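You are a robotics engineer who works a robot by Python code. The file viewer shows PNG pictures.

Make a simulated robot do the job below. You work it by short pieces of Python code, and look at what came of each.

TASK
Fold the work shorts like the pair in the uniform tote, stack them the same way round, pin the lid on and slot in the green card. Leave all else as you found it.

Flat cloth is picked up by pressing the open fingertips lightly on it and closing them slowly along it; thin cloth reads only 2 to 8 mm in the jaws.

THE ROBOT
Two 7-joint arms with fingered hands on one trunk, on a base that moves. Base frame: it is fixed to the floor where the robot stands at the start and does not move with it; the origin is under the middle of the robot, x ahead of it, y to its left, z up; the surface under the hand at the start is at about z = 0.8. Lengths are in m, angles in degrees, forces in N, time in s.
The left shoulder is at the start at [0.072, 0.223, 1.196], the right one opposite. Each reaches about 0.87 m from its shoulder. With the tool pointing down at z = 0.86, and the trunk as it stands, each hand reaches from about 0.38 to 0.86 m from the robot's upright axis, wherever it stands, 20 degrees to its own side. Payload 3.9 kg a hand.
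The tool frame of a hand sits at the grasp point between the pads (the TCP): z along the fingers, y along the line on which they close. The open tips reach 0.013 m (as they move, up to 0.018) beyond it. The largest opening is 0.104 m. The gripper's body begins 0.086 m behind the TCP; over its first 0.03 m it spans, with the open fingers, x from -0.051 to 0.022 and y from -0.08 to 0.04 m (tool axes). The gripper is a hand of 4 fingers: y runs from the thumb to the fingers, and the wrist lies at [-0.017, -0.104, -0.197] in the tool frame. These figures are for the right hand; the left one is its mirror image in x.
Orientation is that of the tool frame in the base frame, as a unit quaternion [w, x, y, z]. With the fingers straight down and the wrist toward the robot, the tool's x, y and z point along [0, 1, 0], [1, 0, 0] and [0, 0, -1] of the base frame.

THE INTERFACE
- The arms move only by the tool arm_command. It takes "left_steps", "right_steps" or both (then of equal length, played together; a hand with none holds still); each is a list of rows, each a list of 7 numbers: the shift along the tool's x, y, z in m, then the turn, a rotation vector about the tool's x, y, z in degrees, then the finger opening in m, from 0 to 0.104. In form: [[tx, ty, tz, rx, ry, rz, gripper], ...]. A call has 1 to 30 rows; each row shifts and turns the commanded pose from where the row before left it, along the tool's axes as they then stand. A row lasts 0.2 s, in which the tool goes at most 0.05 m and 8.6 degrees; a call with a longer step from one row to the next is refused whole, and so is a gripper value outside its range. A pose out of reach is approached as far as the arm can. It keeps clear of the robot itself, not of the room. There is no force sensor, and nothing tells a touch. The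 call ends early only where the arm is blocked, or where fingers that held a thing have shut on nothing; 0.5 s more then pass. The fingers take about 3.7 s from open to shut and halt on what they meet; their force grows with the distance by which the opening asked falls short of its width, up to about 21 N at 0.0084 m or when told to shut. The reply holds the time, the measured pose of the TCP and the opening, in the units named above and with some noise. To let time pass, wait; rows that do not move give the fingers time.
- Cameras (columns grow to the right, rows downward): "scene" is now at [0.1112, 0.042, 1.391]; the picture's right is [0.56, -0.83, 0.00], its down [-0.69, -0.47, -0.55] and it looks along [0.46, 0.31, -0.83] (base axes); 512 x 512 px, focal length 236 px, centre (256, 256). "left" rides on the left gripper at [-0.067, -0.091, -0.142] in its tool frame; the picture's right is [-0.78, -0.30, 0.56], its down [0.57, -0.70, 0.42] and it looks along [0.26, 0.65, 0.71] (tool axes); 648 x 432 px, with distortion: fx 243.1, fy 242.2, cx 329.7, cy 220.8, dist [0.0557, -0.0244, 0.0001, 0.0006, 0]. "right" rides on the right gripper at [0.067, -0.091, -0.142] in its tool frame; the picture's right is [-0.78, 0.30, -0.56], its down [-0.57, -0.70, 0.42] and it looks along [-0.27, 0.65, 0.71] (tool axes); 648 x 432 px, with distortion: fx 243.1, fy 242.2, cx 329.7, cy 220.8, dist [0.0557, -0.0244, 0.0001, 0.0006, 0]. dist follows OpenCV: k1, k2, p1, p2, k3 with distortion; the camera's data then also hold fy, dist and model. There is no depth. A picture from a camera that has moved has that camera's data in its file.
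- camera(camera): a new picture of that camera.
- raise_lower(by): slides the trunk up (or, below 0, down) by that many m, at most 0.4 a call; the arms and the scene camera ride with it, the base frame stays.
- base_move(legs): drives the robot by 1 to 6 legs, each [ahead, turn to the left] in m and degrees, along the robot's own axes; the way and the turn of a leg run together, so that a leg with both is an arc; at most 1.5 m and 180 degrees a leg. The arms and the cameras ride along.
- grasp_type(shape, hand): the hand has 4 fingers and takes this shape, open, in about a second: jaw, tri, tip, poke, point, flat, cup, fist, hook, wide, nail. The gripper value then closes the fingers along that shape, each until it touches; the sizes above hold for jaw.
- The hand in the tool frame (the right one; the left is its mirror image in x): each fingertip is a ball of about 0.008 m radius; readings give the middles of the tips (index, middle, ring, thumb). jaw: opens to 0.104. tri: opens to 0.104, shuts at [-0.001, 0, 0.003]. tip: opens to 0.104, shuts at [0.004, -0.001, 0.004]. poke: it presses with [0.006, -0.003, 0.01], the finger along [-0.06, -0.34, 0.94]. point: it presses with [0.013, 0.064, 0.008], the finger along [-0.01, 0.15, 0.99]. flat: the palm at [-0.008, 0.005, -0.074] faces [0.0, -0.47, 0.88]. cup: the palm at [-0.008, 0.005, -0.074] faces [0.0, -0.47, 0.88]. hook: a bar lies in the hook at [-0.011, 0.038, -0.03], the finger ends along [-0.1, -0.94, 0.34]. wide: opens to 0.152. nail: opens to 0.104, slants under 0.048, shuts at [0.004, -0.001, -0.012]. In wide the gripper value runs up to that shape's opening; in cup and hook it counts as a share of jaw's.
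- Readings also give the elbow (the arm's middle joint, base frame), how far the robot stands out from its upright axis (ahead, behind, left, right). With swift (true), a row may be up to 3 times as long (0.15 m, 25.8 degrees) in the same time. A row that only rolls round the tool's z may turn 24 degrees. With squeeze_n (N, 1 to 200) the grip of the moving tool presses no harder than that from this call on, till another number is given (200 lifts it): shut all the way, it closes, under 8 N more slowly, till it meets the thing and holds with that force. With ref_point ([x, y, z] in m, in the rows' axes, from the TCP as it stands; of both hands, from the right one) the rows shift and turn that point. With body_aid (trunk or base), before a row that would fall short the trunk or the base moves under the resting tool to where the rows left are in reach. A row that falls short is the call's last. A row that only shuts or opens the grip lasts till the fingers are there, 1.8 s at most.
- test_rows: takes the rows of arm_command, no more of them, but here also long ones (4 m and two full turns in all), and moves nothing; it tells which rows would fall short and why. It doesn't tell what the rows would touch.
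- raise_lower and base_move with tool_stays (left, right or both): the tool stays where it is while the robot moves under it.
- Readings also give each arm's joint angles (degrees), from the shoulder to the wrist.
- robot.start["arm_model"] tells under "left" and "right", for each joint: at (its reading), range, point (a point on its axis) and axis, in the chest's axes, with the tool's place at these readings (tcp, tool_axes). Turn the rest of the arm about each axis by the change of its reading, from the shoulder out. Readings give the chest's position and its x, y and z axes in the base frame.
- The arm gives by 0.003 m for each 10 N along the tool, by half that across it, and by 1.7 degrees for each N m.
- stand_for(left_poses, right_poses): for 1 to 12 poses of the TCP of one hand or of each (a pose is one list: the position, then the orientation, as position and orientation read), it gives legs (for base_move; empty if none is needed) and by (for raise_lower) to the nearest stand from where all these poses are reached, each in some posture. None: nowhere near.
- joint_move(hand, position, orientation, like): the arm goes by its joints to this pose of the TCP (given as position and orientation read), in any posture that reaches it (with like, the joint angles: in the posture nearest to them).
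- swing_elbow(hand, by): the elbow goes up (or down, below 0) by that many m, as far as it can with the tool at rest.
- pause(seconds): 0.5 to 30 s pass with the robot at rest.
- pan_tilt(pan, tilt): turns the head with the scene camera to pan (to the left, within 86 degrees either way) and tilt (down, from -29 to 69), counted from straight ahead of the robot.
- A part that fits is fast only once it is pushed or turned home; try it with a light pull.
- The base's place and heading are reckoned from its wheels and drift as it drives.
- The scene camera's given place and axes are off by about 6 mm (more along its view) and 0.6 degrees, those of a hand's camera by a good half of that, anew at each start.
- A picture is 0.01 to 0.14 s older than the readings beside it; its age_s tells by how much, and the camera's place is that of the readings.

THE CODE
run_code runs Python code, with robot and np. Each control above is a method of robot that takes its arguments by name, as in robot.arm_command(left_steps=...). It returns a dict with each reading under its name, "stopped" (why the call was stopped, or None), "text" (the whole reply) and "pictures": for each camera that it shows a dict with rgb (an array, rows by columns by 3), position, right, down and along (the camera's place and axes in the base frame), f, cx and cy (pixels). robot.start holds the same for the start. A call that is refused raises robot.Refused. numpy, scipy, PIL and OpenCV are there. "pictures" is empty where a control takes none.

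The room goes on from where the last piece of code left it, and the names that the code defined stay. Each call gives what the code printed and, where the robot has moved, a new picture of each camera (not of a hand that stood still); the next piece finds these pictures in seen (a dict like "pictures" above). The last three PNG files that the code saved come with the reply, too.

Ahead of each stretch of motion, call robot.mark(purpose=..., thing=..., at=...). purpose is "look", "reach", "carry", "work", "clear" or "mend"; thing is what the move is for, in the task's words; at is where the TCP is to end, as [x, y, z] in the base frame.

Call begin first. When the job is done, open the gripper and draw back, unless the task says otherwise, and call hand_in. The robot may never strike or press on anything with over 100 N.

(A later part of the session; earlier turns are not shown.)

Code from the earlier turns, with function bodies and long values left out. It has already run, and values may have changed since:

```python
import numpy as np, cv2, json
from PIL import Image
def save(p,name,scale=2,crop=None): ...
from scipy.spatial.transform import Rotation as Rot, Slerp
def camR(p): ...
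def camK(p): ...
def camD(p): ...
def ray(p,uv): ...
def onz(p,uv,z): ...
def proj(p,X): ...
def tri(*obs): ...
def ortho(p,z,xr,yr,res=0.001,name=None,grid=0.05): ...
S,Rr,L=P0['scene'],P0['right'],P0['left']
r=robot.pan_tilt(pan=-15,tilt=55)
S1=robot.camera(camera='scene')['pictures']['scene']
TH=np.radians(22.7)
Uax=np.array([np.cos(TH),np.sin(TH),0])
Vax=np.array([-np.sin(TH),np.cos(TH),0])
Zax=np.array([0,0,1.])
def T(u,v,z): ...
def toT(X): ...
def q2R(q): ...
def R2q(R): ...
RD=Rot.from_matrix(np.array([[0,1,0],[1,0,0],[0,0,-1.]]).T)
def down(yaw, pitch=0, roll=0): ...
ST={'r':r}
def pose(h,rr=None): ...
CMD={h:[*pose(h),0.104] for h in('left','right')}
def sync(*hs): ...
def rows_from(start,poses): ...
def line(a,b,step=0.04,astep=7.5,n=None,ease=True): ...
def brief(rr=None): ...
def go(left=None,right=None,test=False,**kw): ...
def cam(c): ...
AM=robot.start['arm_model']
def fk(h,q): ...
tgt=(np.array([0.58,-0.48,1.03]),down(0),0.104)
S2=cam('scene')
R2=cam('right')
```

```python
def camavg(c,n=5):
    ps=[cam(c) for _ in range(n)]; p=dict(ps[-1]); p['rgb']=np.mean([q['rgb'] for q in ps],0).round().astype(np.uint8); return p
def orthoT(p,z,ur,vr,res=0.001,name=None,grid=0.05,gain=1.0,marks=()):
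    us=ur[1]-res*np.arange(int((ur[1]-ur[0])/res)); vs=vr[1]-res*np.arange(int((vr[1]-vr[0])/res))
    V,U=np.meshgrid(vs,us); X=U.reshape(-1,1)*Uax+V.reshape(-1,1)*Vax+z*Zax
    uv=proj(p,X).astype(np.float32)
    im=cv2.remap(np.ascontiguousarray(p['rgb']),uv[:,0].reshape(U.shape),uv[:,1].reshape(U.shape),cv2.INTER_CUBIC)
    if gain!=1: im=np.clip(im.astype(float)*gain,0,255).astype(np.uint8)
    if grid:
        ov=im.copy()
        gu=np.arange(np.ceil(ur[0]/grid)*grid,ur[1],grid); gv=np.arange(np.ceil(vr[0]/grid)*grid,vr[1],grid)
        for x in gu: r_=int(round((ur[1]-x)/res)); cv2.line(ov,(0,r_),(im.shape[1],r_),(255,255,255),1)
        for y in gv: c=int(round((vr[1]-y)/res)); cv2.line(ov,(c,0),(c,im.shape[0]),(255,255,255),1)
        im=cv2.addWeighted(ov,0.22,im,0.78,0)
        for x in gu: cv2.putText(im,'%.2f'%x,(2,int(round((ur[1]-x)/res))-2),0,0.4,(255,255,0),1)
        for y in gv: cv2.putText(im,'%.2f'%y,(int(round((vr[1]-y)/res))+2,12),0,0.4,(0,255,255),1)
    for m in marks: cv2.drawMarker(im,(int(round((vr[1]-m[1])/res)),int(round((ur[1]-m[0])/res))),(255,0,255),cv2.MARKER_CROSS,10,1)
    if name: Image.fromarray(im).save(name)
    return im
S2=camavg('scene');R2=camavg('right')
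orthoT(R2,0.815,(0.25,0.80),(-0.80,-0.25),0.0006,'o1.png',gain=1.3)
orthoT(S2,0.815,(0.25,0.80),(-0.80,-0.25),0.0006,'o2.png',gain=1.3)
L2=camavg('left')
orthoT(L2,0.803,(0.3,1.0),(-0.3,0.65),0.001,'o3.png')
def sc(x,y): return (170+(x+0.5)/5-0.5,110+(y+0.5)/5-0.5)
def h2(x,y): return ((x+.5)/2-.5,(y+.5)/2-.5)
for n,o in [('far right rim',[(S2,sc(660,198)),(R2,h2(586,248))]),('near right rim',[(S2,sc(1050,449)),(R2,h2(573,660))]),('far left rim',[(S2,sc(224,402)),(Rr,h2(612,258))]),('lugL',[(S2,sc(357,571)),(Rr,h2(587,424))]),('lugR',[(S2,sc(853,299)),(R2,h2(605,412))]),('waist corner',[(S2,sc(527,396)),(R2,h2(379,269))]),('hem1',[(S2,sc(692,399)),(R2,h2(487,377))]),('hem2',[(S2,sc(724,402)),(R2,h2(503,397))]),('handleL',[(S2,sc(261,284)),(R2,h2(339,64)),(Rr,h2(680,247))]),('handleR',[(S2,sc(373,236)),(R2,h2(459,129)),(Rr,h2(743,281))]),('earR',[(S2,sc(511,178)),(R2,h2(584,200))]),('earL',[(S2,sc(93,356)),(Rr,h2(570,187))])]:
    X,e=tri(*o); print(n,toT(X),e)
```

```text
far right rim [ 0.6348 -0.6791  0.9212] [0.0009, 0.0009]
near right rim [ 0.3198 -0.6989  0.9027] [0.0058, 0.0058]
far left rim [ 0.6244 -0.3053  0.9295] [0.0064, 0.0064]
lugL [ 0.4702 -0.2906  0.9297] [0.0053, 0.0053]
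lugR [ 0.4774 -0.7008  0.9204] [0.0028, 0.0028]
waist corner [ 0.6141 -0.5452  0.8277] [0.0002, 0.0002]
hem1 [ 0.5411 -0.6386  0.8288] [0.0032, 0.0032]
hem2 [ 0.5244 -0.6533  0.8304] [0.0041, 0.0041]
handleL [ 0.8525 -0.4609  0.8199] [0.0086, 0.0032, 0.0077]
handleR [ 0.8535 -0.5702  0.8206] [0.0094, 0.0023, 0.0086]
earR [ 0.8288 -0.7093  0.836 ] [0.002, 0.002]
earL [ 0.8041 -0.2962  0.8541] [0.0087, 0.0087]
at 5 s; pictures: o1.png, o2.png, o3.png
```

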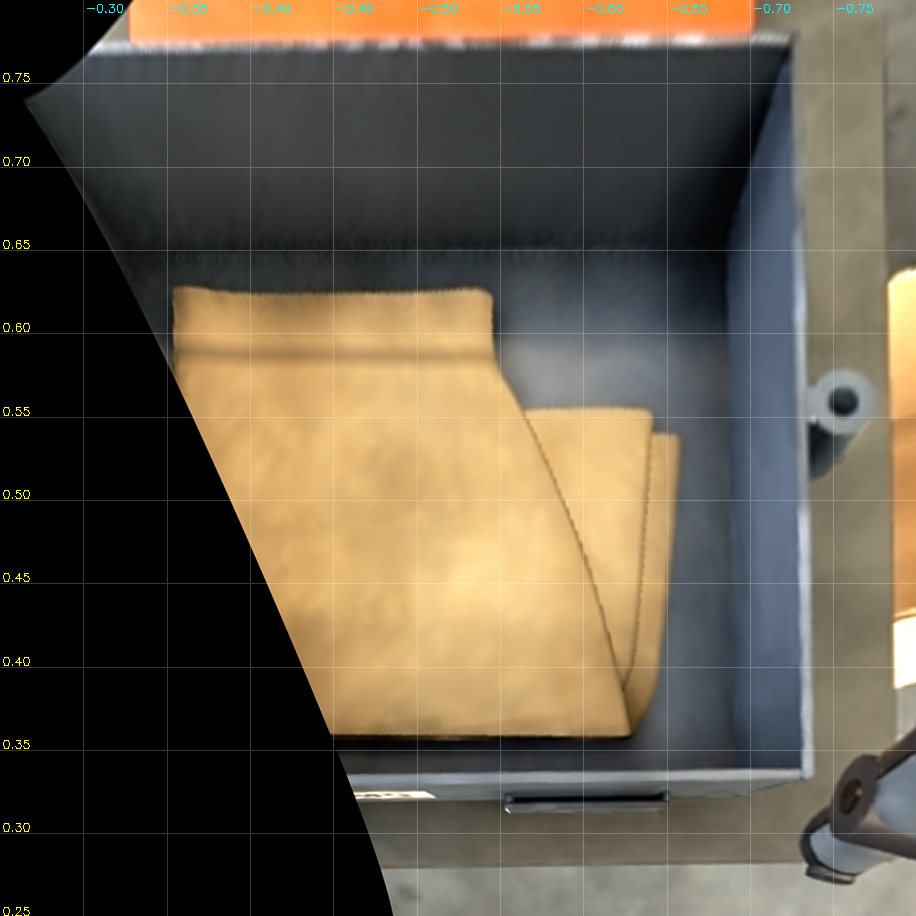

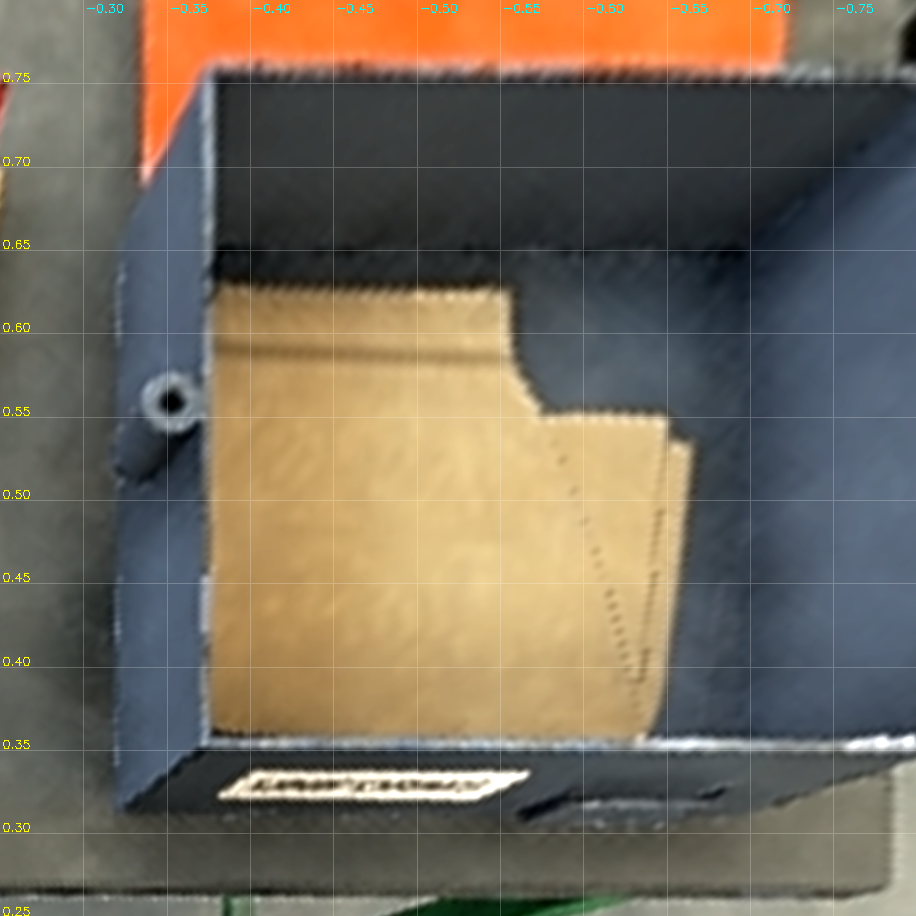

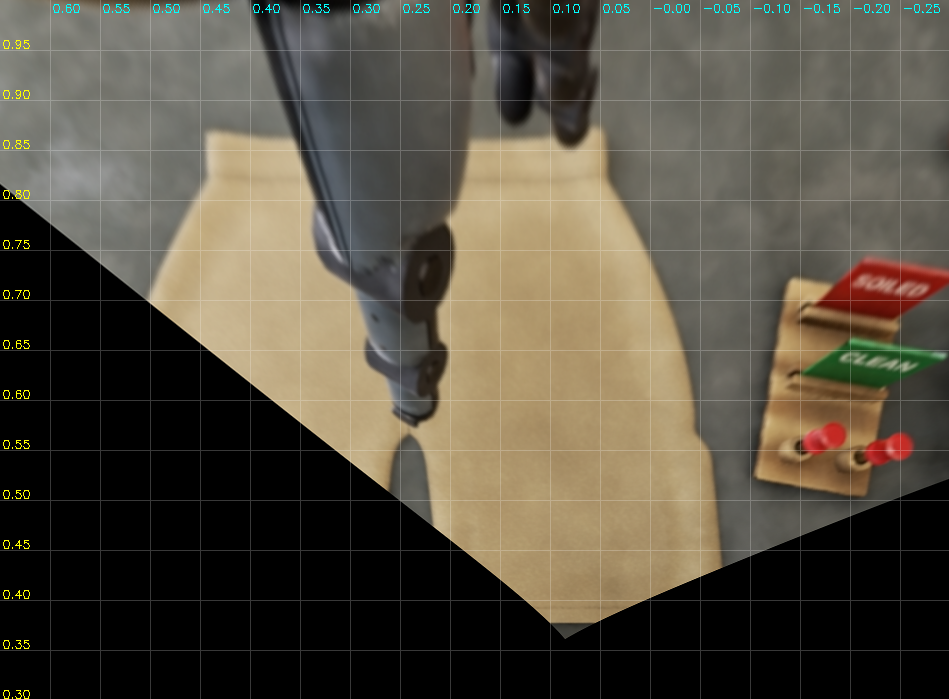

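```python
from scipy.optimize import least_squares
import time
_AM={h:dict(p=np.array(AM[h]['point']),a=np.array(AM[h]['axis'])/np.linalg.norm(AM[h]['axis'],axis=1)[:,None],at=np.array(AM[h]['at']),tcp=np.array(AM[h]['tcp']),ax=np.array(AM[h]['tool_axes']).T,rg=np.array(AM[h]['range'])) for h in AM}
for h in _AM:
    Ks=[np.array([[0,-a[2],a[1]],[a[2],0,-a[0]],[-a[1],a[0],0]]) for a in _AM[h]['a']]
    _AM[h]['K']=np.array(Ks);_AM[h]['K2']=np.array([k@k for k in Ks])
def fkb(h,Q):
    m=_AM[h];N=len(Q);R=np.tile(np.eye(3),(N,1,1));t=np.zeros((N,3));pts=[];axs=[]
    for i in range(7):
        p=m['p'][i];pts.append(R@p+t);axs.append(R@m['a'][i]);th=np.radians(Q[:,i]-m['at'][i])[:,None,None]
        Ri=np.eye(3)+np.sin(th)*m['K'][i]+(1-np.cos(th))*m['K2'][i]
        t=np.einsum('nij,nj->ni',R,p-Ri@p)+t;R=R@Ri
    return R@m['tcp']+t,R@m['ax'],np.stack(pts,1),np.stack(axs,1)
def ikb(h,P,RM,Q0,it=60,marg=3):
    m=_AM[h];Q=Q0.copy()
    for k in range(it):
        p,R,pts,axs=fkb(h,Q)
        e=np.concatenate([P-p,0.25*Rot.from_matrix(RM@R.transpose(0,2,1)).as_rotvec()],1)
        J=np.concatenate([np.cross(axs,p[:,None]-pts),0.25*axs],2).transpose(0,2,1)
        g=np.einsum('nij,ni->nj',J,e)
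        blk=((Q<=m['rg'][:,0]+marg+1e-6)&(g<0))|((Q>=m['rg'][:,1]-marg-1e-6)&(g>0))
        J=J*(~blk)[:,None,:]
        dq=np.einsum('nij,ni->nj',J,np.linalg.solve(J@J.transpose(0,2,1)+3e-4*np.eye(6),e[...,None])[...,0])
        dq=dq/np.maximum(1,np.abs(dq).max(1,keepdims=True)/0.35)
        Q=np.clip(Q+np.degrees(dq),m['rg'][:,0]+marg,m['rg'][:,1]-marg)
    p,R,pts,axs=fkb(h,Q)
    e=np.concatenate([P-p,0.25*Rot.from_matrix(RM@R.transpose(0,2,1)).as_rotvec()],1)
    return Q,np.linalg.norm(e,axis=1),p,pts
THd=np.degrees(TH)
def dT(yaw,pitch=0,roll=0): return down(yaw+THd,pitch,roll)
def inchest(stand,p,R):
    u,v,hd,z=stand;Rc=Rot.from_euler('z',hd+THd,degrees=True)
    return Rc.inv().apply(p-T(u,v,z)),(Rc.inv()*R).as_matrix()
rng=np.random.default_rng(0)
def seeds(h,n):
    Q=np.stack([rng.uniform(0,110,n),rng.uniform(-10,90,n),rng.uniform(-90,90,n),rng.uniform(30,130,n),rng.uniform(-90,90,n),rng.uniform(-110,-20,n),rng.uniform(-90,90,n)],1);return Q
def spheres(p,pts):
    out=[];rad=[]
    for a,b,n,r_ in((pts[:,1],pts[:,3],5,0.055),(pts[:,3],pts[:,5],6,0.048),(pts[:,5],p,4,0.045)):
        for t in np.linspace(0,1,n): out.append(a*(1-t)+b*t);rad.append(r_)
    return np.stack(out,1),np.array(rad)
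def sols(h,stand,p,R,n=30):
    P,RM=inchest(stand,p,R);Q,e,pp,pts=ikb(h,np.tile(P,(n,1)),np.tile(RM,(n,1,1)),seeds(h,n),it=35)
    sp,rad=spheres(pp,pts)
    d=np.linalg.norm(np.maximum(np.abs(sp[:,3:]-[0,0,-0.15])-[0.13,0.15,0.25],0),axis=2)-rad[3:]
    ok=(e<0.002)&(d.min(1)>0.01)&(pts[:,3,2]+stand[3]>0.9)
    return Q[ok],sp[ok],rad
def pair(stand,pl,pr):
    Ql,sl,rad=sols('left',stand,*pl);Qr,sr,_=sols('right',stand,*pr)
    if len(Ql)==0 or len(Qr)==0: return (len(Ql),len(Qr),None,None)
    D=(np.linalg.norm(sl[:,None,:,None]-sr[None,:,None,:],axis=-1)-rad[:,None]-rad[None,:]).min((2,3))
    return len(Ql),len(Qr),round(float(D.max()),3),round(float(np.median(D)),3)
t0=time.time()
for z in(1.2,):
  for ub,vb in((0.04,0.0),(0.08,0.0),(0.08,0.06),(0.08,-0.06)):
    for hd in(0,15,25,35,50):
        st=(ub,vb,hd,z)
        print(st,pair(st,(T(0.42,0.53,0.812),dT(-70)),(T(0.82,0.42,0.812),dT(65))),pair(st,(T(0.42,0.24,1.05),dT(-70,-10)),(T(0.82,0.24,0.97),dT(65,15))),pair(st,(T(0.42,-0.05,0.825),dT(-70,-20)),(T(0.82,0.06,0.825),dT(65,30))))
print(time.time()-t0)
```

```text
(0.04, 0.0, 0, 1.2) (26, 0, None, None) (26, 0, None, None) (15, 0, None, None)
(0.04, 0.0, 15, 1.2) (28, 0, None, None) (18, 0, None, None) (10, 27, 0.086, 0.068)
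(0.04, 0.0, 25, 1.2) (23, 0, None, None) (23, 28, 0.259, 0.204) (15, 29, 0.125, 0.062)
(0.04, 0.0, 35, 1.2) (26, 0, None, None) (17, 30, 0.277, 0.221) (7, 30, 0.122, 0.055)
(0.04, 0.0, 50, 1.2) (0, 0, None, None) (23, 28, 0.279, 0.156) (0, 29, None, None)
(0.08, 0.0, 0, 1.2) (23, 0, None, None) (2, 0, None, None) (16, 0, None, None)
(0.08, 0.0, 15, 1.2) (25, 0, None, None) (21, 29, 0.262, 0.203) (13, 30, 0.145, 0.087)
(0.08, 0.0, 25, 1.2) (23, 0, None, None) (21, 30, 0.28, 0.228) (9, 30, 0.143, 0.114)
(0.08, 0.0, 35, 1.2) (23, 0, None, None) (21, 29, 0.289, 0.224) (9, 27, 0.127, 0.079)
(0.08, 0.0, 50, 1.2) (19, 0, None, None) (22, 30, 0.272, 0.248) (17, 26, 0.099, -0.01)
(0.08, 0.06, 0, 1.2) (26, 0, None, None) (0, 0, None, None) (11, 0, None, None)
(0.08, 0.06, 15, 1.2) (25, 0, None, None) (4, 29, 0.268, 0.206) (12, 30, 0.117, 0.054)
(0.08, 0.06, 25, 1.2) (27, 0, None, None) (21, 29, 0.283, 0.211) (8, 30, 0.106, -0.02)
(0.08, 0.06, 35, 1.2) (24, 0, None, None) (23, 30, 0.274, 0.226) (4, 28, 0.096, 0.046)
(0.08, 0.06, 50, 1.2) (24, 29, 0.325, 0.325) (23, 29, 0.225, 0.133) (0, 26, None, None)
(0.08, -0.06, 0, 1.2) (26, 0, None, None) (26, 0, None, None) (15, 0, None, None)
(0.08, -0.06, 15, 1.2) (27, 0, None, None) (28, 0, None, None) (10, 30, 0.168, 0.142)
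(0.08, -0.06, 25, 1.2) (23, 0, None, None) (26, 29, 0.28, 0.221) (8, 28, 0.176, 0.146)
(0.08, -0.06, 35, 1.2) (25, 0, None, None) (24, 30, 0.289, 0.237) (12, 29, 0.163, 0.136)
(0.08, -0.06, 50, 1.2) (0, 0, None, None) (17, 30, 0.291, 0.257) (7, 27, 0.13, 0.106)
2.0339839458465576
at 5 s; pictures: none, as the robot has not moved
```

```python
t0=time.time()
for z in(1.13,1.2):
  for ub in (0.06,0.09):
   for vb in (0.04,0.08,0.12,0.16):
    for hd in(20,28,36,44):
        st=(ub,vb,hd,z)
        a=pair(st,(T(0.43,0.535,0.812),dT(-65)),(T(0.815,0.43,0.812),dT(60)))
        if a[2] is None: continue
        print(st,a,[pair(st,(T(0.43,-0.05,0.825),dT(y,p_)),(T(0.815,0.06,0.825),dT(70,35))) for y,p_ in((-65,0),(-80,-20),(-80,-35))])
print(time.time()-t0)
save(S2,'s.png',4,(150,340,400,470))
```

```text
(0.06, 0.08, 44, 1.13) (24, 29, 0.309, 0.309) [(4, 18, 0.085, 0.066), (0, 16, None, None), (0, 17, None, None)]
(0.06, 0.12, 36, 1.13) (20, 29, 0.309, 0.309) [(8, 26, 0.078, 0.066), (0, 24, None, None), (0, 21, None, None)]
(0.06, 0.12, 44, 1.13) (21, 29, 0.309, 0.309) [(16, 23, 0.062, 0.018), (0, 18, None, None), (0, 18, None, None)]
(0.06, 0.16, 28, 1.13) (14, 23, 0.309, 0.309) [(8, 29, 0.074, 0.058), (0, 28, None, None), (0, 30, None, None)]
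(0.06, 0.16, 36, 1.13) (14, 27, 0.309, 0.309) [(15, 25, 0.057, 0.035), (0, 27, None, None), (0, 27, None, None)]
(0.06, 0.16, 44, 1.13) (21, 29, 0.309, 0.309) [(0, 22, None, None), (0, 25, None, None), (0, 23, None, None)]
(0.09, 0.04, 44, 1.13) (23, 28, 0.309, 0.309) [(10, 17, 0.097, 0.087), (21, 15, 0.063, 0.053), (0, 15, None, None)]
(0.09, 0.08, 36, 1.13) (25, 26, 0.309, 0.309) [(9, 20, 0.095, 0.087), (16, 20, 0.061, 0.054), (0, 19, None, None)]
(0.09, 0.08, 44, 1.13) (25, 29, 0.309, 0.309) [(5, 13, 0.077, 0.067), (20, 15, 0.045, 0.036), (0, 20, None, None)]
(0.09, 0.12, 28, 1.13) (21, 30, 0.309, 0.309) [(10, 21, 0.089, 0.027), (23, 19, 0.053, 0.044), (0, 22, None, None)]
(0.09, 0.12, 36, 1.13) (17, 29, 0.309, 0.309) [(9, 21, 0.072, 0.061), (17, 23, 0.04, 0.028), (0, 20, None, None)]
(0.09, 0.12, 44, 1.13) (24, 28, 0.309, 0.306) [(18, 18, 0.059, 0.051), (0, 16, None, None), (0, 18, None, None)]
(0.09, 0.16, 20, 1.13) (14, 12, 0.308, 0.308) [(6, 30, 0.084, 0.068), (21, 28, 0.044, 0.006), (0, 27, None, None)]
(0.09, 0.16, 28, 1.13) (18, 27, 0.309, 0.309) [(14, 24, 0.065, 0.045), (15, 19, 0.03, 0.024), (0, 25, None, None)]
(0.09, 0.16, 36, 1.13) (12, 28, 0.309, 0.309) [(24, 22, 0.05, 0.041), (0, 20, None, None), (0, 20, None, None)]
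(0.09, 0.16, 44, 1.13) (17, 30, 0.309, 0.309) [(0, 16, None, None), (0, 13, None, None), (0, 22, None, None)]
(0.06, 0.08, 44, 1.2) (27, 21, 0.309, 0.308) [(11, 29, 0.116, 0.088), (0, 28, None, None), (0, 27, None, None)]
(0.06, 0.12, 44, 1.2) (22, 27, 0.309, 0.309) [(0, 26, None, None), (0, 27, None, None), (0, 27, None, None)]
(0.06, 0.16, 36, 1.2) (22, 30, 0.309, 0.309) [(21, 28, 0.081, 0.007), (0, 30, None, None), (0, 27, None, None)]
(0.06, 0.16, 44, 1.2) (22, 30, 0.309, 0.309) [(0, 25, None, None), (0, 25, None, None), (0, 30, None, None)]
(0.09, 0.04, 44, 1.2) (26, 24, 0.309, 0.309) [(4, 27, 0.137, 0.001), (21, 29, 0.092, 0.022), (0, 29, None, None)]
(0.09, 0.08, 44, 1.2) (23, 28, 0.309, 0.309) [(5, 29, 0.115, 0.083), (0, 29, None, None), (0, 26, None, None)]
(0.09, 0.12, 36, 1.2) (22, 30, 0.309, 0.309) [(3, 29, 0.108, 0.042), (0, 29, None, None), (0, 28, None, None)]
(0.09, 0.12, 44, 1.2) (24, 30, 0.309, 0.309) [(5, 25, 0.099, 0.053), (0, 28, None, None), (0, 28, None, None)]
(0.09, 0.16, 28, 1.2) (21, 29, 0.309, 0.309) [(9, 30, 0.105, 0.043), (0, 27, None, None), (0, 29, None, None)]
(0.09, 0.16, 36, 1.2) (21, 30, 0.309, 0.309) [(10, 29, 0.094, 0.027), (0, 28, None, None), (0, 29, None, None)]
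(0.09, 0.16, 44, 1.2) (21, 29, 0.309, 0.302) [(0, 25, None, None), (0, 25, None, None), (0, 26, None, None)]
5.170401334762573
at 5 s; pictures: s.png
```

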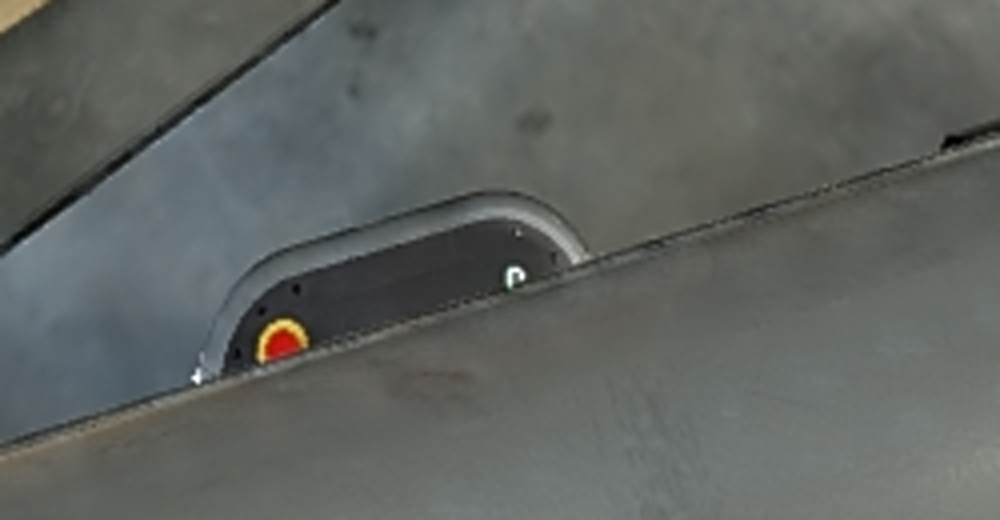

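```python
LOG=[]
def snap(c,n=3,tag=''):
    p=camavg(c,n); p['cam']=c; p['r']={k:v for k,v in ST['r'].items() if k not in('pictures','text')}; p['tag']=tag; p['stand']=ST.get('stand',0); LOG.append(p); return p
def reg(p,c,rr,tag):
    p['cam']=c;p['r']={k:v for k,v in rr.items() if k not in('pictures','text')};p['tag']=tag;p['stand']=0;LOG.append(p)
reg(S,'scene',robot.start,'S');reg(Rr,'right',robot.start,'Rr');reg(S2,'scene',ST['r'],'S2');reg(R2,'right',ST['r'],'R2');reg(L2,'left',ST['r'],'L2')
robot.mark(purpose='look',thing='room beside the work shorts',at=[0.47,0.34,1.05])
ST['r']=robot.pan_tilt(pan=70,tilt=40)
S3=snap('scene',3,'S3'); save(S3,'s.png',2)
```

```text
at 7 s; pictures: scene, s.png
```

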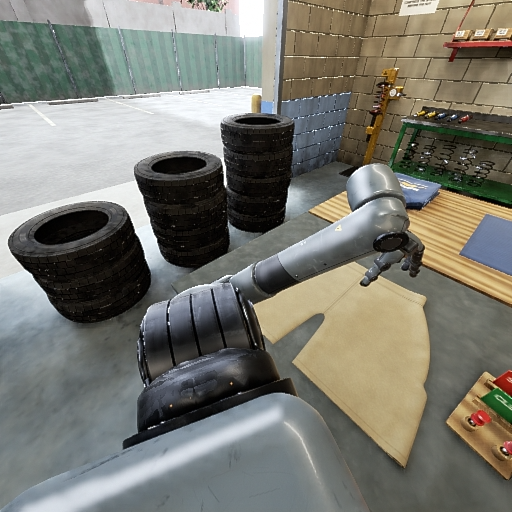

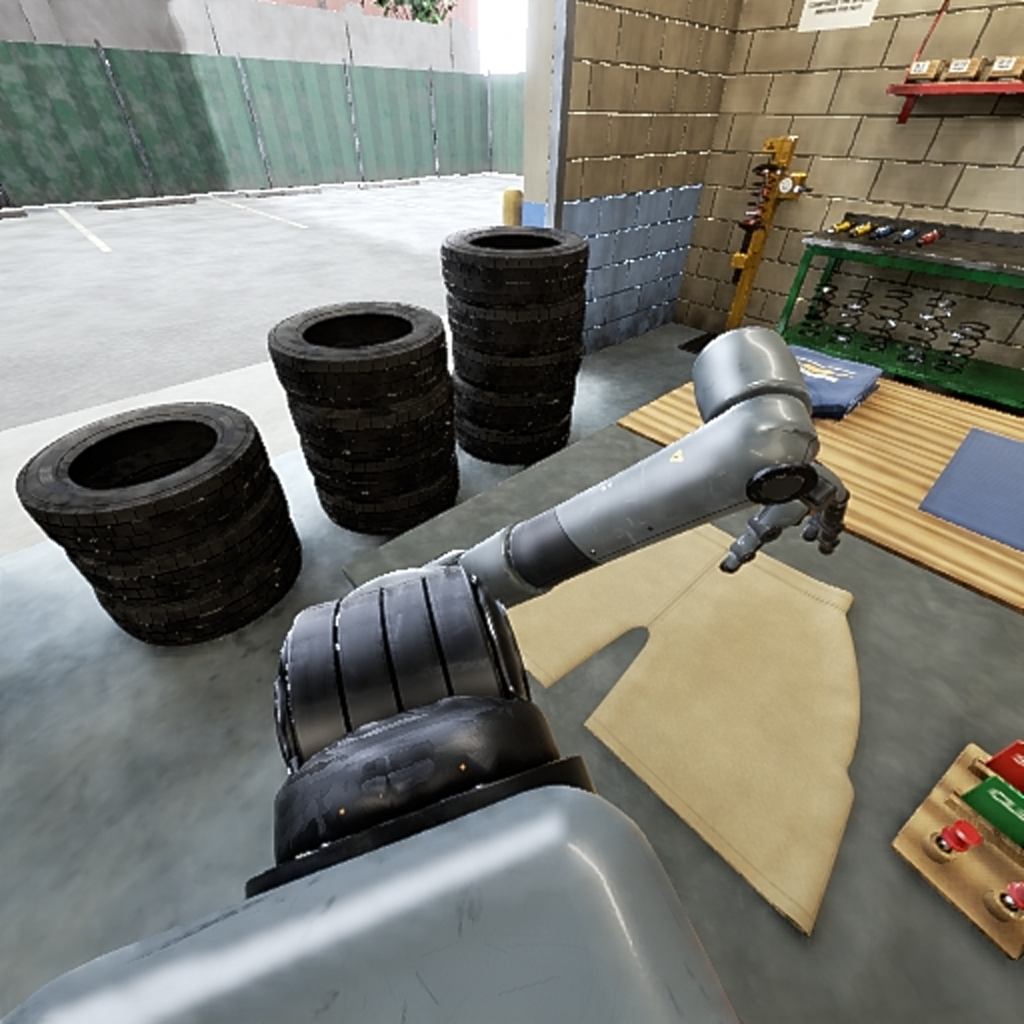

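```python
robot.mark(purpose='reach',thing='work shorts',at=T(0.43,0.535,0.81).tolist())
ST['r']=robot.base_move(legs=[[0,68.5],[0.12,0]]); ST['stand']=1
print(ST['r']['text'])
ST['r']=robot.pan_tilt(pan=-25,tilt=56)
sync();brief()
S4=snap('scene',4,'S4');R4=snap('right',4,'R4');L4=snap('left',4,'L4')
save(S4,'s.png',2)
orthoT(S4,0.803,(0.2,1.1),(-0.4,0.8),0.001,'o1.png')
orthoT(R4,0.803,(0.2,1.1),(-0.4,0.8),0.001,'o2.png')
```

```text
time_s: 11.2
left_position: [-0.1026, 0.6733, 1.0501]
left_orientation: [0.0, 0.185, 0.983, -0.001]
left_gripper_width: 0.1037
left_shape: jaw
left_fingertips: [[-0.0116, 0.0589, 0.0029], [0.0108, 0.0606, 0.0039], [0.0355, 0.0601, 0.0006], [0.0004, -0.0605, 0.0015]]
left_joint angles: [5.6, 45.0, 13.9, 138.4, 45.7, -102.4, 26.4]
left_elbow: [-0.3132, 0.3856, 0.9992]
right_position: [0.7014, 0.4811, 1.0308]
right_orientation: [0.0, 0.184, 0.983, -0.001]
right_gripper_width: 0.1039
right_shape: jaw
right_fingertips: [[0.0119, 0.0592, 0.003], [-0.0107, 0.0595, 0.0042], [-0.0354, 0.0605, -0.0002], [-0.0006, -0.06, 0.0012]]
right_joint angles: [27.6, 34.1, 22.7, 98.9, 32.7, -99.1, -6.5]
right_elbow: [0.4818, 0.192, 1.0063]
trunk travel left (down, up): [-0.648, 0.292]
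robot x, y, heading: [0.0432, 0.1149, 68.8]
stands out: [0.659, 0.235, 0.51, 0.534]
chest position: [0.0447, 0.113, 1.1961]
chest axes: [[0.362, 0.9322, -0.0014], [-0.9322, 0.362, 0.0001], [0.0006, 0.0013, 1.0]]
head pan, tilt: [70.0, 40.0]
t 13.3 stopped None base [0.0431, 0.1148, 68.8] chest [0.0434, 0.1132, 1.1949]
  left [-0.1034  0.6737  1.049 ] T [0.1646 0.6614 1.049 ] err [0. 0. 0.] aerr 0.0 g 0.1037 q [5.7, 45.0, 13.9, 138.4, 45.7, -102.4, 26.4] elb [-0.3132, 0.3856, 0.9992]
  right [0.7009 0.4798 1.0321] T [0.8318 0.1722 1.0321] err [0. 0. 0.] aerr 0.0 g 0.1039 q [27.6, 34.1, 22.7, 98.9, 32.7, -99.1, -6.5] elb [0.4818, 0.192, 1.0063]
at 13 s; pictures: scene, right, left, s.png, o1.png, o2.png
```

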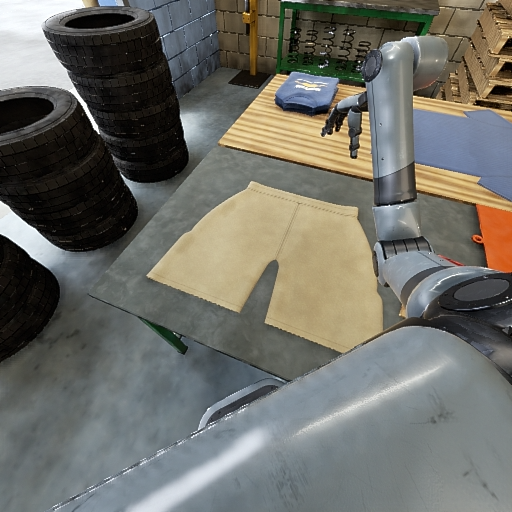

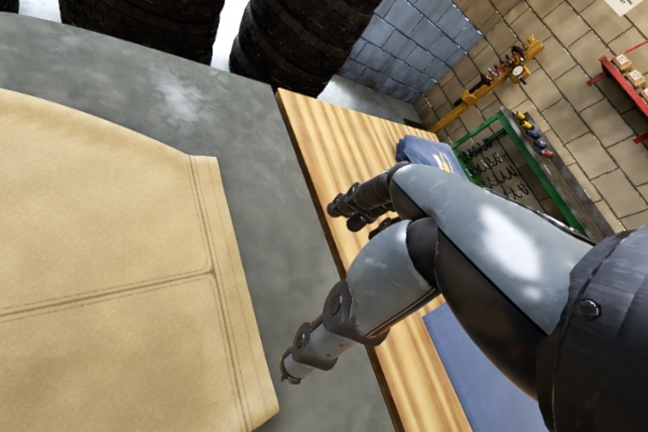

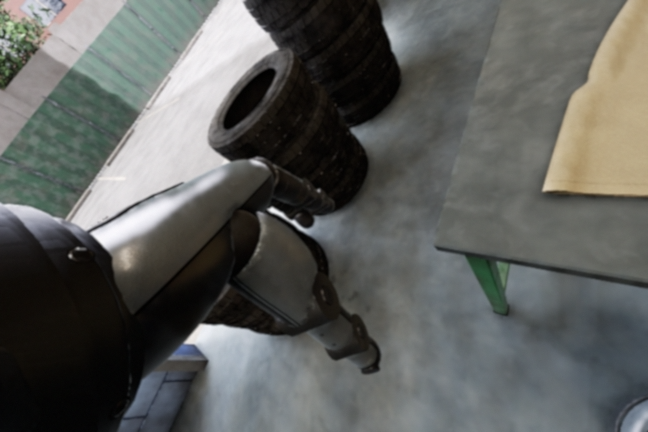

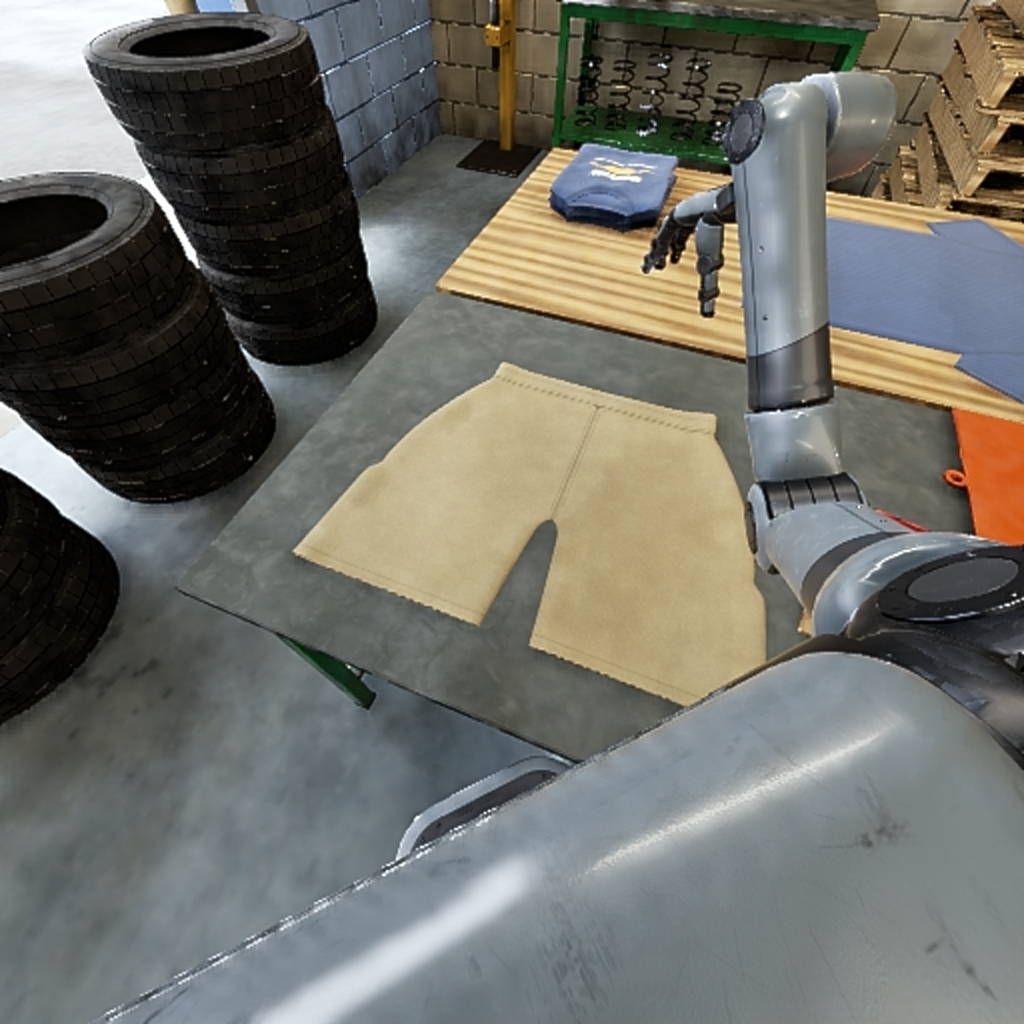

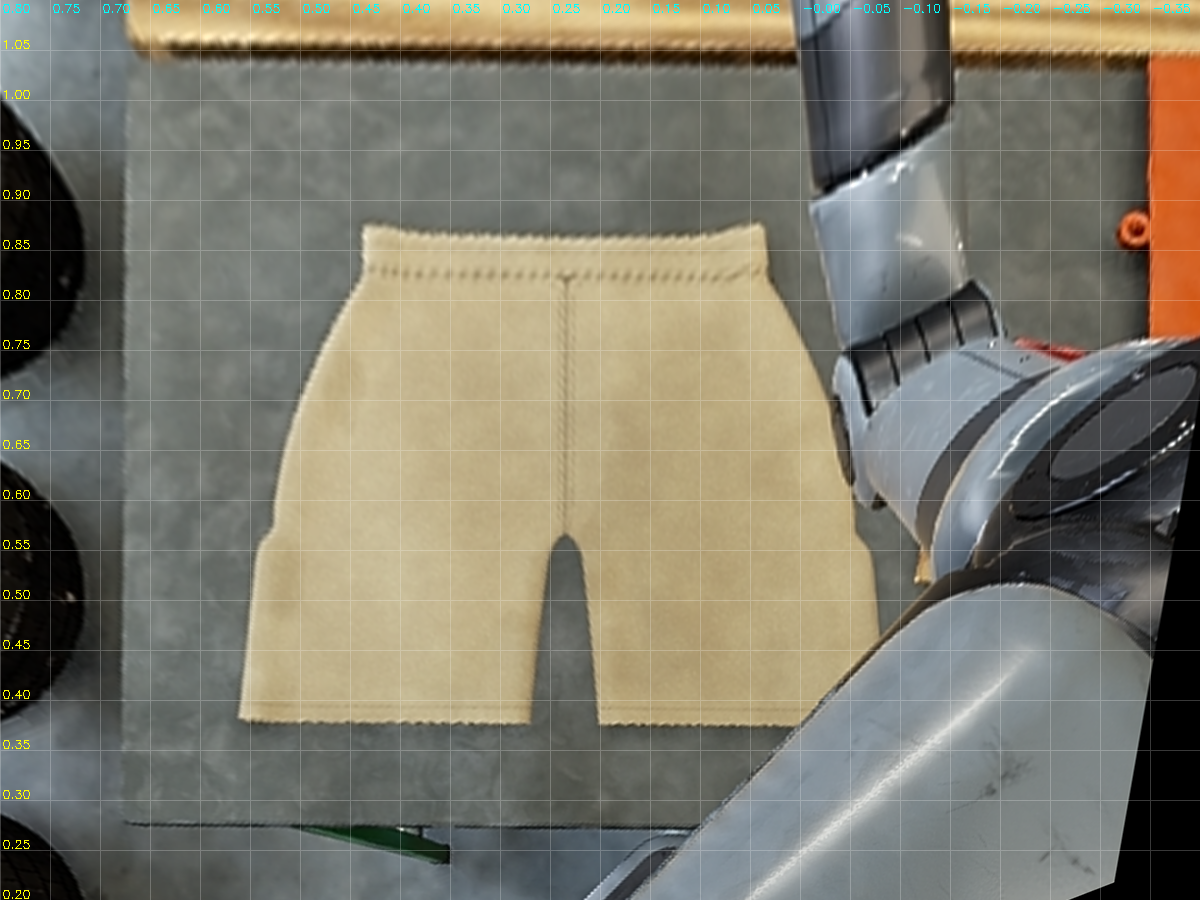

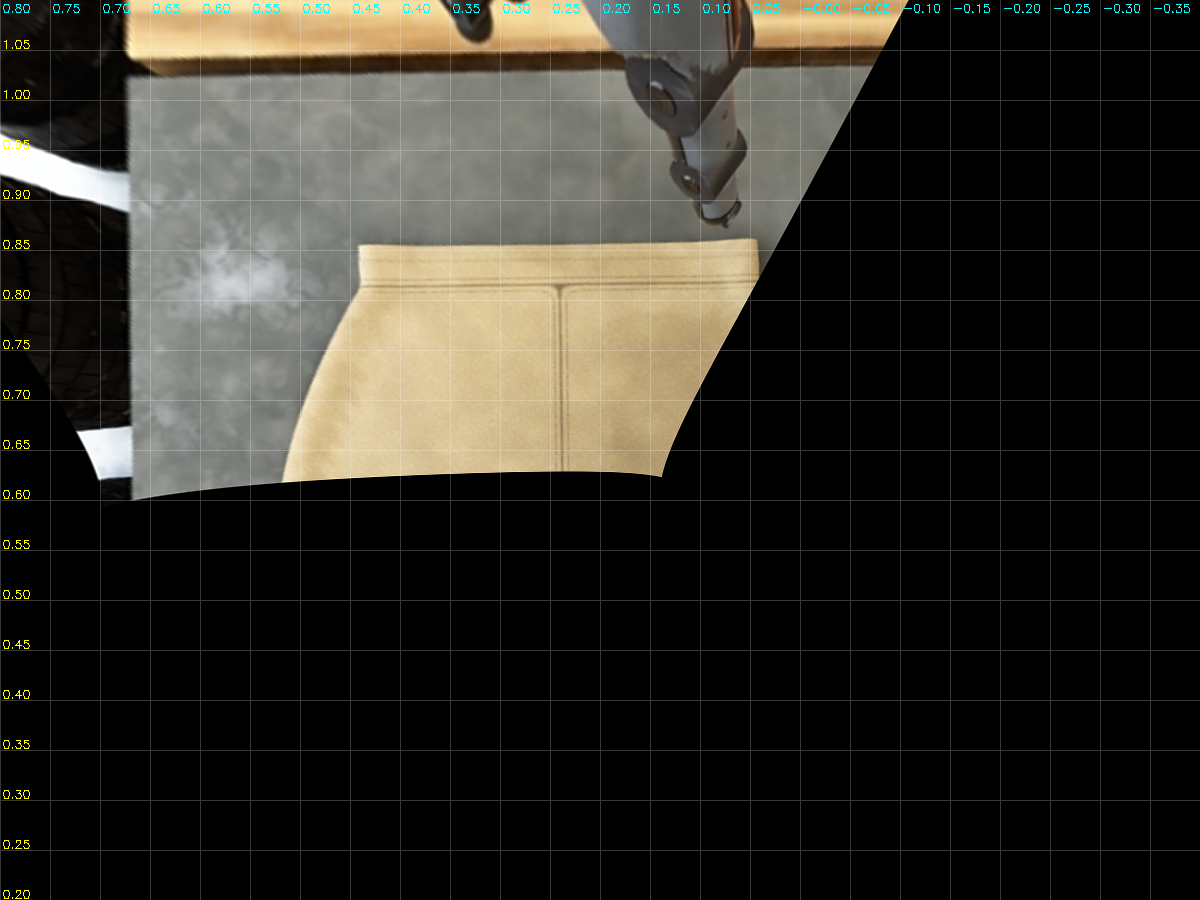

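```python
gl=(T(0.415,0.527,0.812),dT(-78),0.045); gr=(T(0.822,0.410,0.812),dT(72),0.045)
def up(g,dz,w=None): return (g[0]+np.array([0,0,dz]),g[1],g[2] if w is None else w)
pl=line(CMD['left'],up(gl,0.06),n=24)+line(up(gl,0.06),gl,n=3)
pr=line(CMD['right'],up(gr,0.06),n=24)+line(up(gr,0.06),gr,n=3)
t=go(left=pl,right=pr,test=True)
print(t.keys())
```

```text
every row is in reach
left fingertips at the last pose, as now bent (base frame): [[0.204, 0.591, 0.81], [0.223, 0.603, 0.809], [0.243, 0.617, 0.813], [0.146, 0.695, 0.812]]
right fingertips at the last pose, as now bent (base frame): [[0.584, 0.754, 0.809], [0.607, 0.756, 0.808], [0.63, 0.758, 0.812], [0.605, 0.636, 0.811]]
dict_keys(['stopped', 'text', 'every row is in reach', 'left fingertips at the last pose, as now bent (base frame)', 'right fingertips at the last pose, as now bent (base frame)', 'pictures'])
at 13 s; pictures: scene
```

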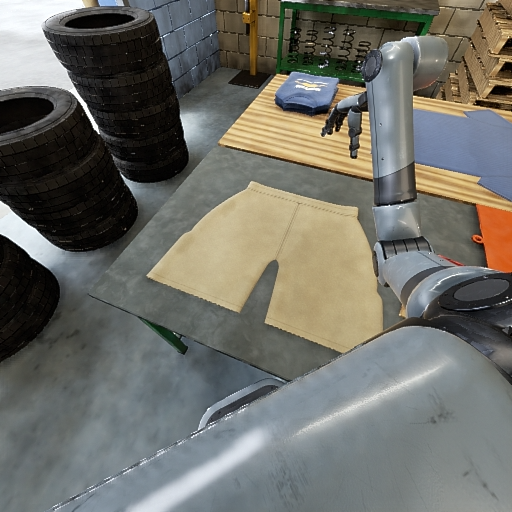

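```python
def foldpath(g,vc,r0,r1,h,u1,R1,n=16,zend=0.83):
    s=Slerp([0,1],Rot.concatenate([g[1],R1]));a=toT(g[0]);out=[]
    for i in range(1,n+1):
        t=i/n;th=np.pi*t;r_=r0*(1-t)+r1*t
        out.append((T(a[0]*(1-t)+u1*t,vc+r_*np.cos(th),a[2]*(1-t)+zend*t+h*np.sin(th)),s(t),0.0))
    return out
for ye,pe in((-78,0),(-60,0),(-78,-15)):
    fl=foldpath(gl,0.238,0.289,0.28,0.2,0.415,dT(ye,pe));fr=foldpath(gr,0.238,0.172,0.165,0.12,0.822,dT(72,35))
    t=go(left=line(CMD['left'],gl,n=8)+fl,right=line(CMD['right'],gr,n=8)+fr,test=True)
```

```text
left hand would fall short: row 20, 21, 22, 23, 24 (row 20: the arm would meet the other arm; short by 0.023 m and 0.0 degrees; another posture of the arm reaches the last pose; with body_aid the robot looks for a place from which the rows are in reach)
left fingertips at the last pose, as now bent (base frame): [[0.425, 0.066, 0.828], [0.444, 0.078, 0.827], [0.464, 0.092, 0.831], [0.366, 0.171, 0.83]]
right fingertips at the last pose, as now bent (base frame): [[0.714, 0.434, 0.861], [0.737, 0.437, 0.861], [0.761, 0.437, 0.864], [0.734, 0.336, 0.794]]
left hand would fall short: row 20, 21, 22, 23, 24 (row 20: the arm would meet the other arm; short by 0.017 m and 0.0 degrees; another posture of the arm reaches the last pose; with body_aid the robot looks for a place from which the rows are in reach)
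left fingertips at the last pose, as now bent (base frame): [[0.44, 0.076, 0.828], [0.455, 0.094, 0.827], [0.47, 0.113, 0.831], [0.353, 0.158, 0.83]]
right fingertips at the last pose, as now bent (base frame): [[0.714, 0.434, 0.861], [0.737, 0.437, 0.861], [0.761, 0.437, 0.864], [0.734, 0.336, 0.794]]
left hand would fall short: row 20, 21, 22, 23, 24 (row 20: the arm would meet the other arm; short by 0.027 m and 1.0 degrees; no clear posture reaches the last pose from here; it does with the tool turned by [-25.0, -17.0, 0.0] degrees about the base axes; with body_aid the robot looks for a place from which the rows are in reach)
left fingertips at the last pose, as now bent (base frame): [[0.423, 0.068, 0.813], [0.442, 0.081, 0.812], [0.462, 0.094, 0.815], [0.367, 0.169, 0.846]]
right fingertips at the last pose, as now bent (base frame): [[0.714, 0.434, 0.861], [0.737, 0.437, 0.861], [0.761, 0.437, 0.864], [0.734, 0.336, 0.794]]
at 13 s; pictures: scene
```

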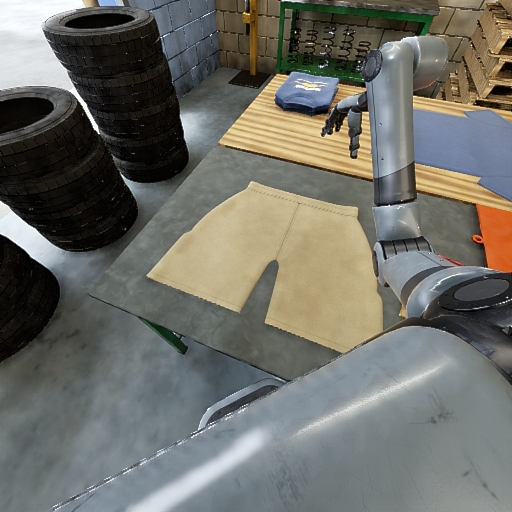

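```python
robot.mark(purpose='reach',thing='left hem corner and waist corner of the work shorts',at=gl[0].tolist())
pl=line(CMD['left'],up(gl,0.05),astep=8.2);pr=line(CMD['right'],up(gr,0.05),n=len(pl))
rr=go(left=pl,right=pr)
print(rr['left_fingertips'],rr['right_fingertips'])
S5=snap('scene',4,'S5');R5=snap('right',4,'R5');L5=snap('left',4,'L5')
save(R5,'r.png',2);save(L5,'l.png',2);save(S5,'s.png',2)
```

```text
t 17.7 stopped None base [0.0431, 0.1148, 68.8] chest [0.0432, 0.1131, 1.1949]
  left [0.1793 0.6463 0.8624] T [0.4148 0.527  0.8624] err [-0.0002 -0.      0.0004] aerr 0.2 g 0.0444 q [44.5, 25.5, -32.2, 80.8, 82.7, -99.1, -77.8] elb [-0.1288, 0.5043, 1.0309]
  right [0.6006 0.6944 0.8616] T [0.822  0.4088 0.8616] err [ 0.0005 -0.0011 -0.0004] aerr 0.0 g 0.0444 q [46.4, 22.5, 0.0, 53.5, 37.7, -67.4, -27.9] elb [0.4333, 0.2979, 1.0425]
[[-0.0096, 0.0298, 0.004], [0.0114, 0.031, 0.0033], [0.0318, 0.0309, 0.0004], [0.0006, -0.0314, 0.0029]] [[0.0097, 0.0306, 0.0034], [-0.0108, 0.0302, 0.0038], [-0.0315, 0.0311, -0.0003], [0.0, -0.031, 0.0025]]
at 18 s; pictures: scene, right, left, r.png, l.png, s.png
```

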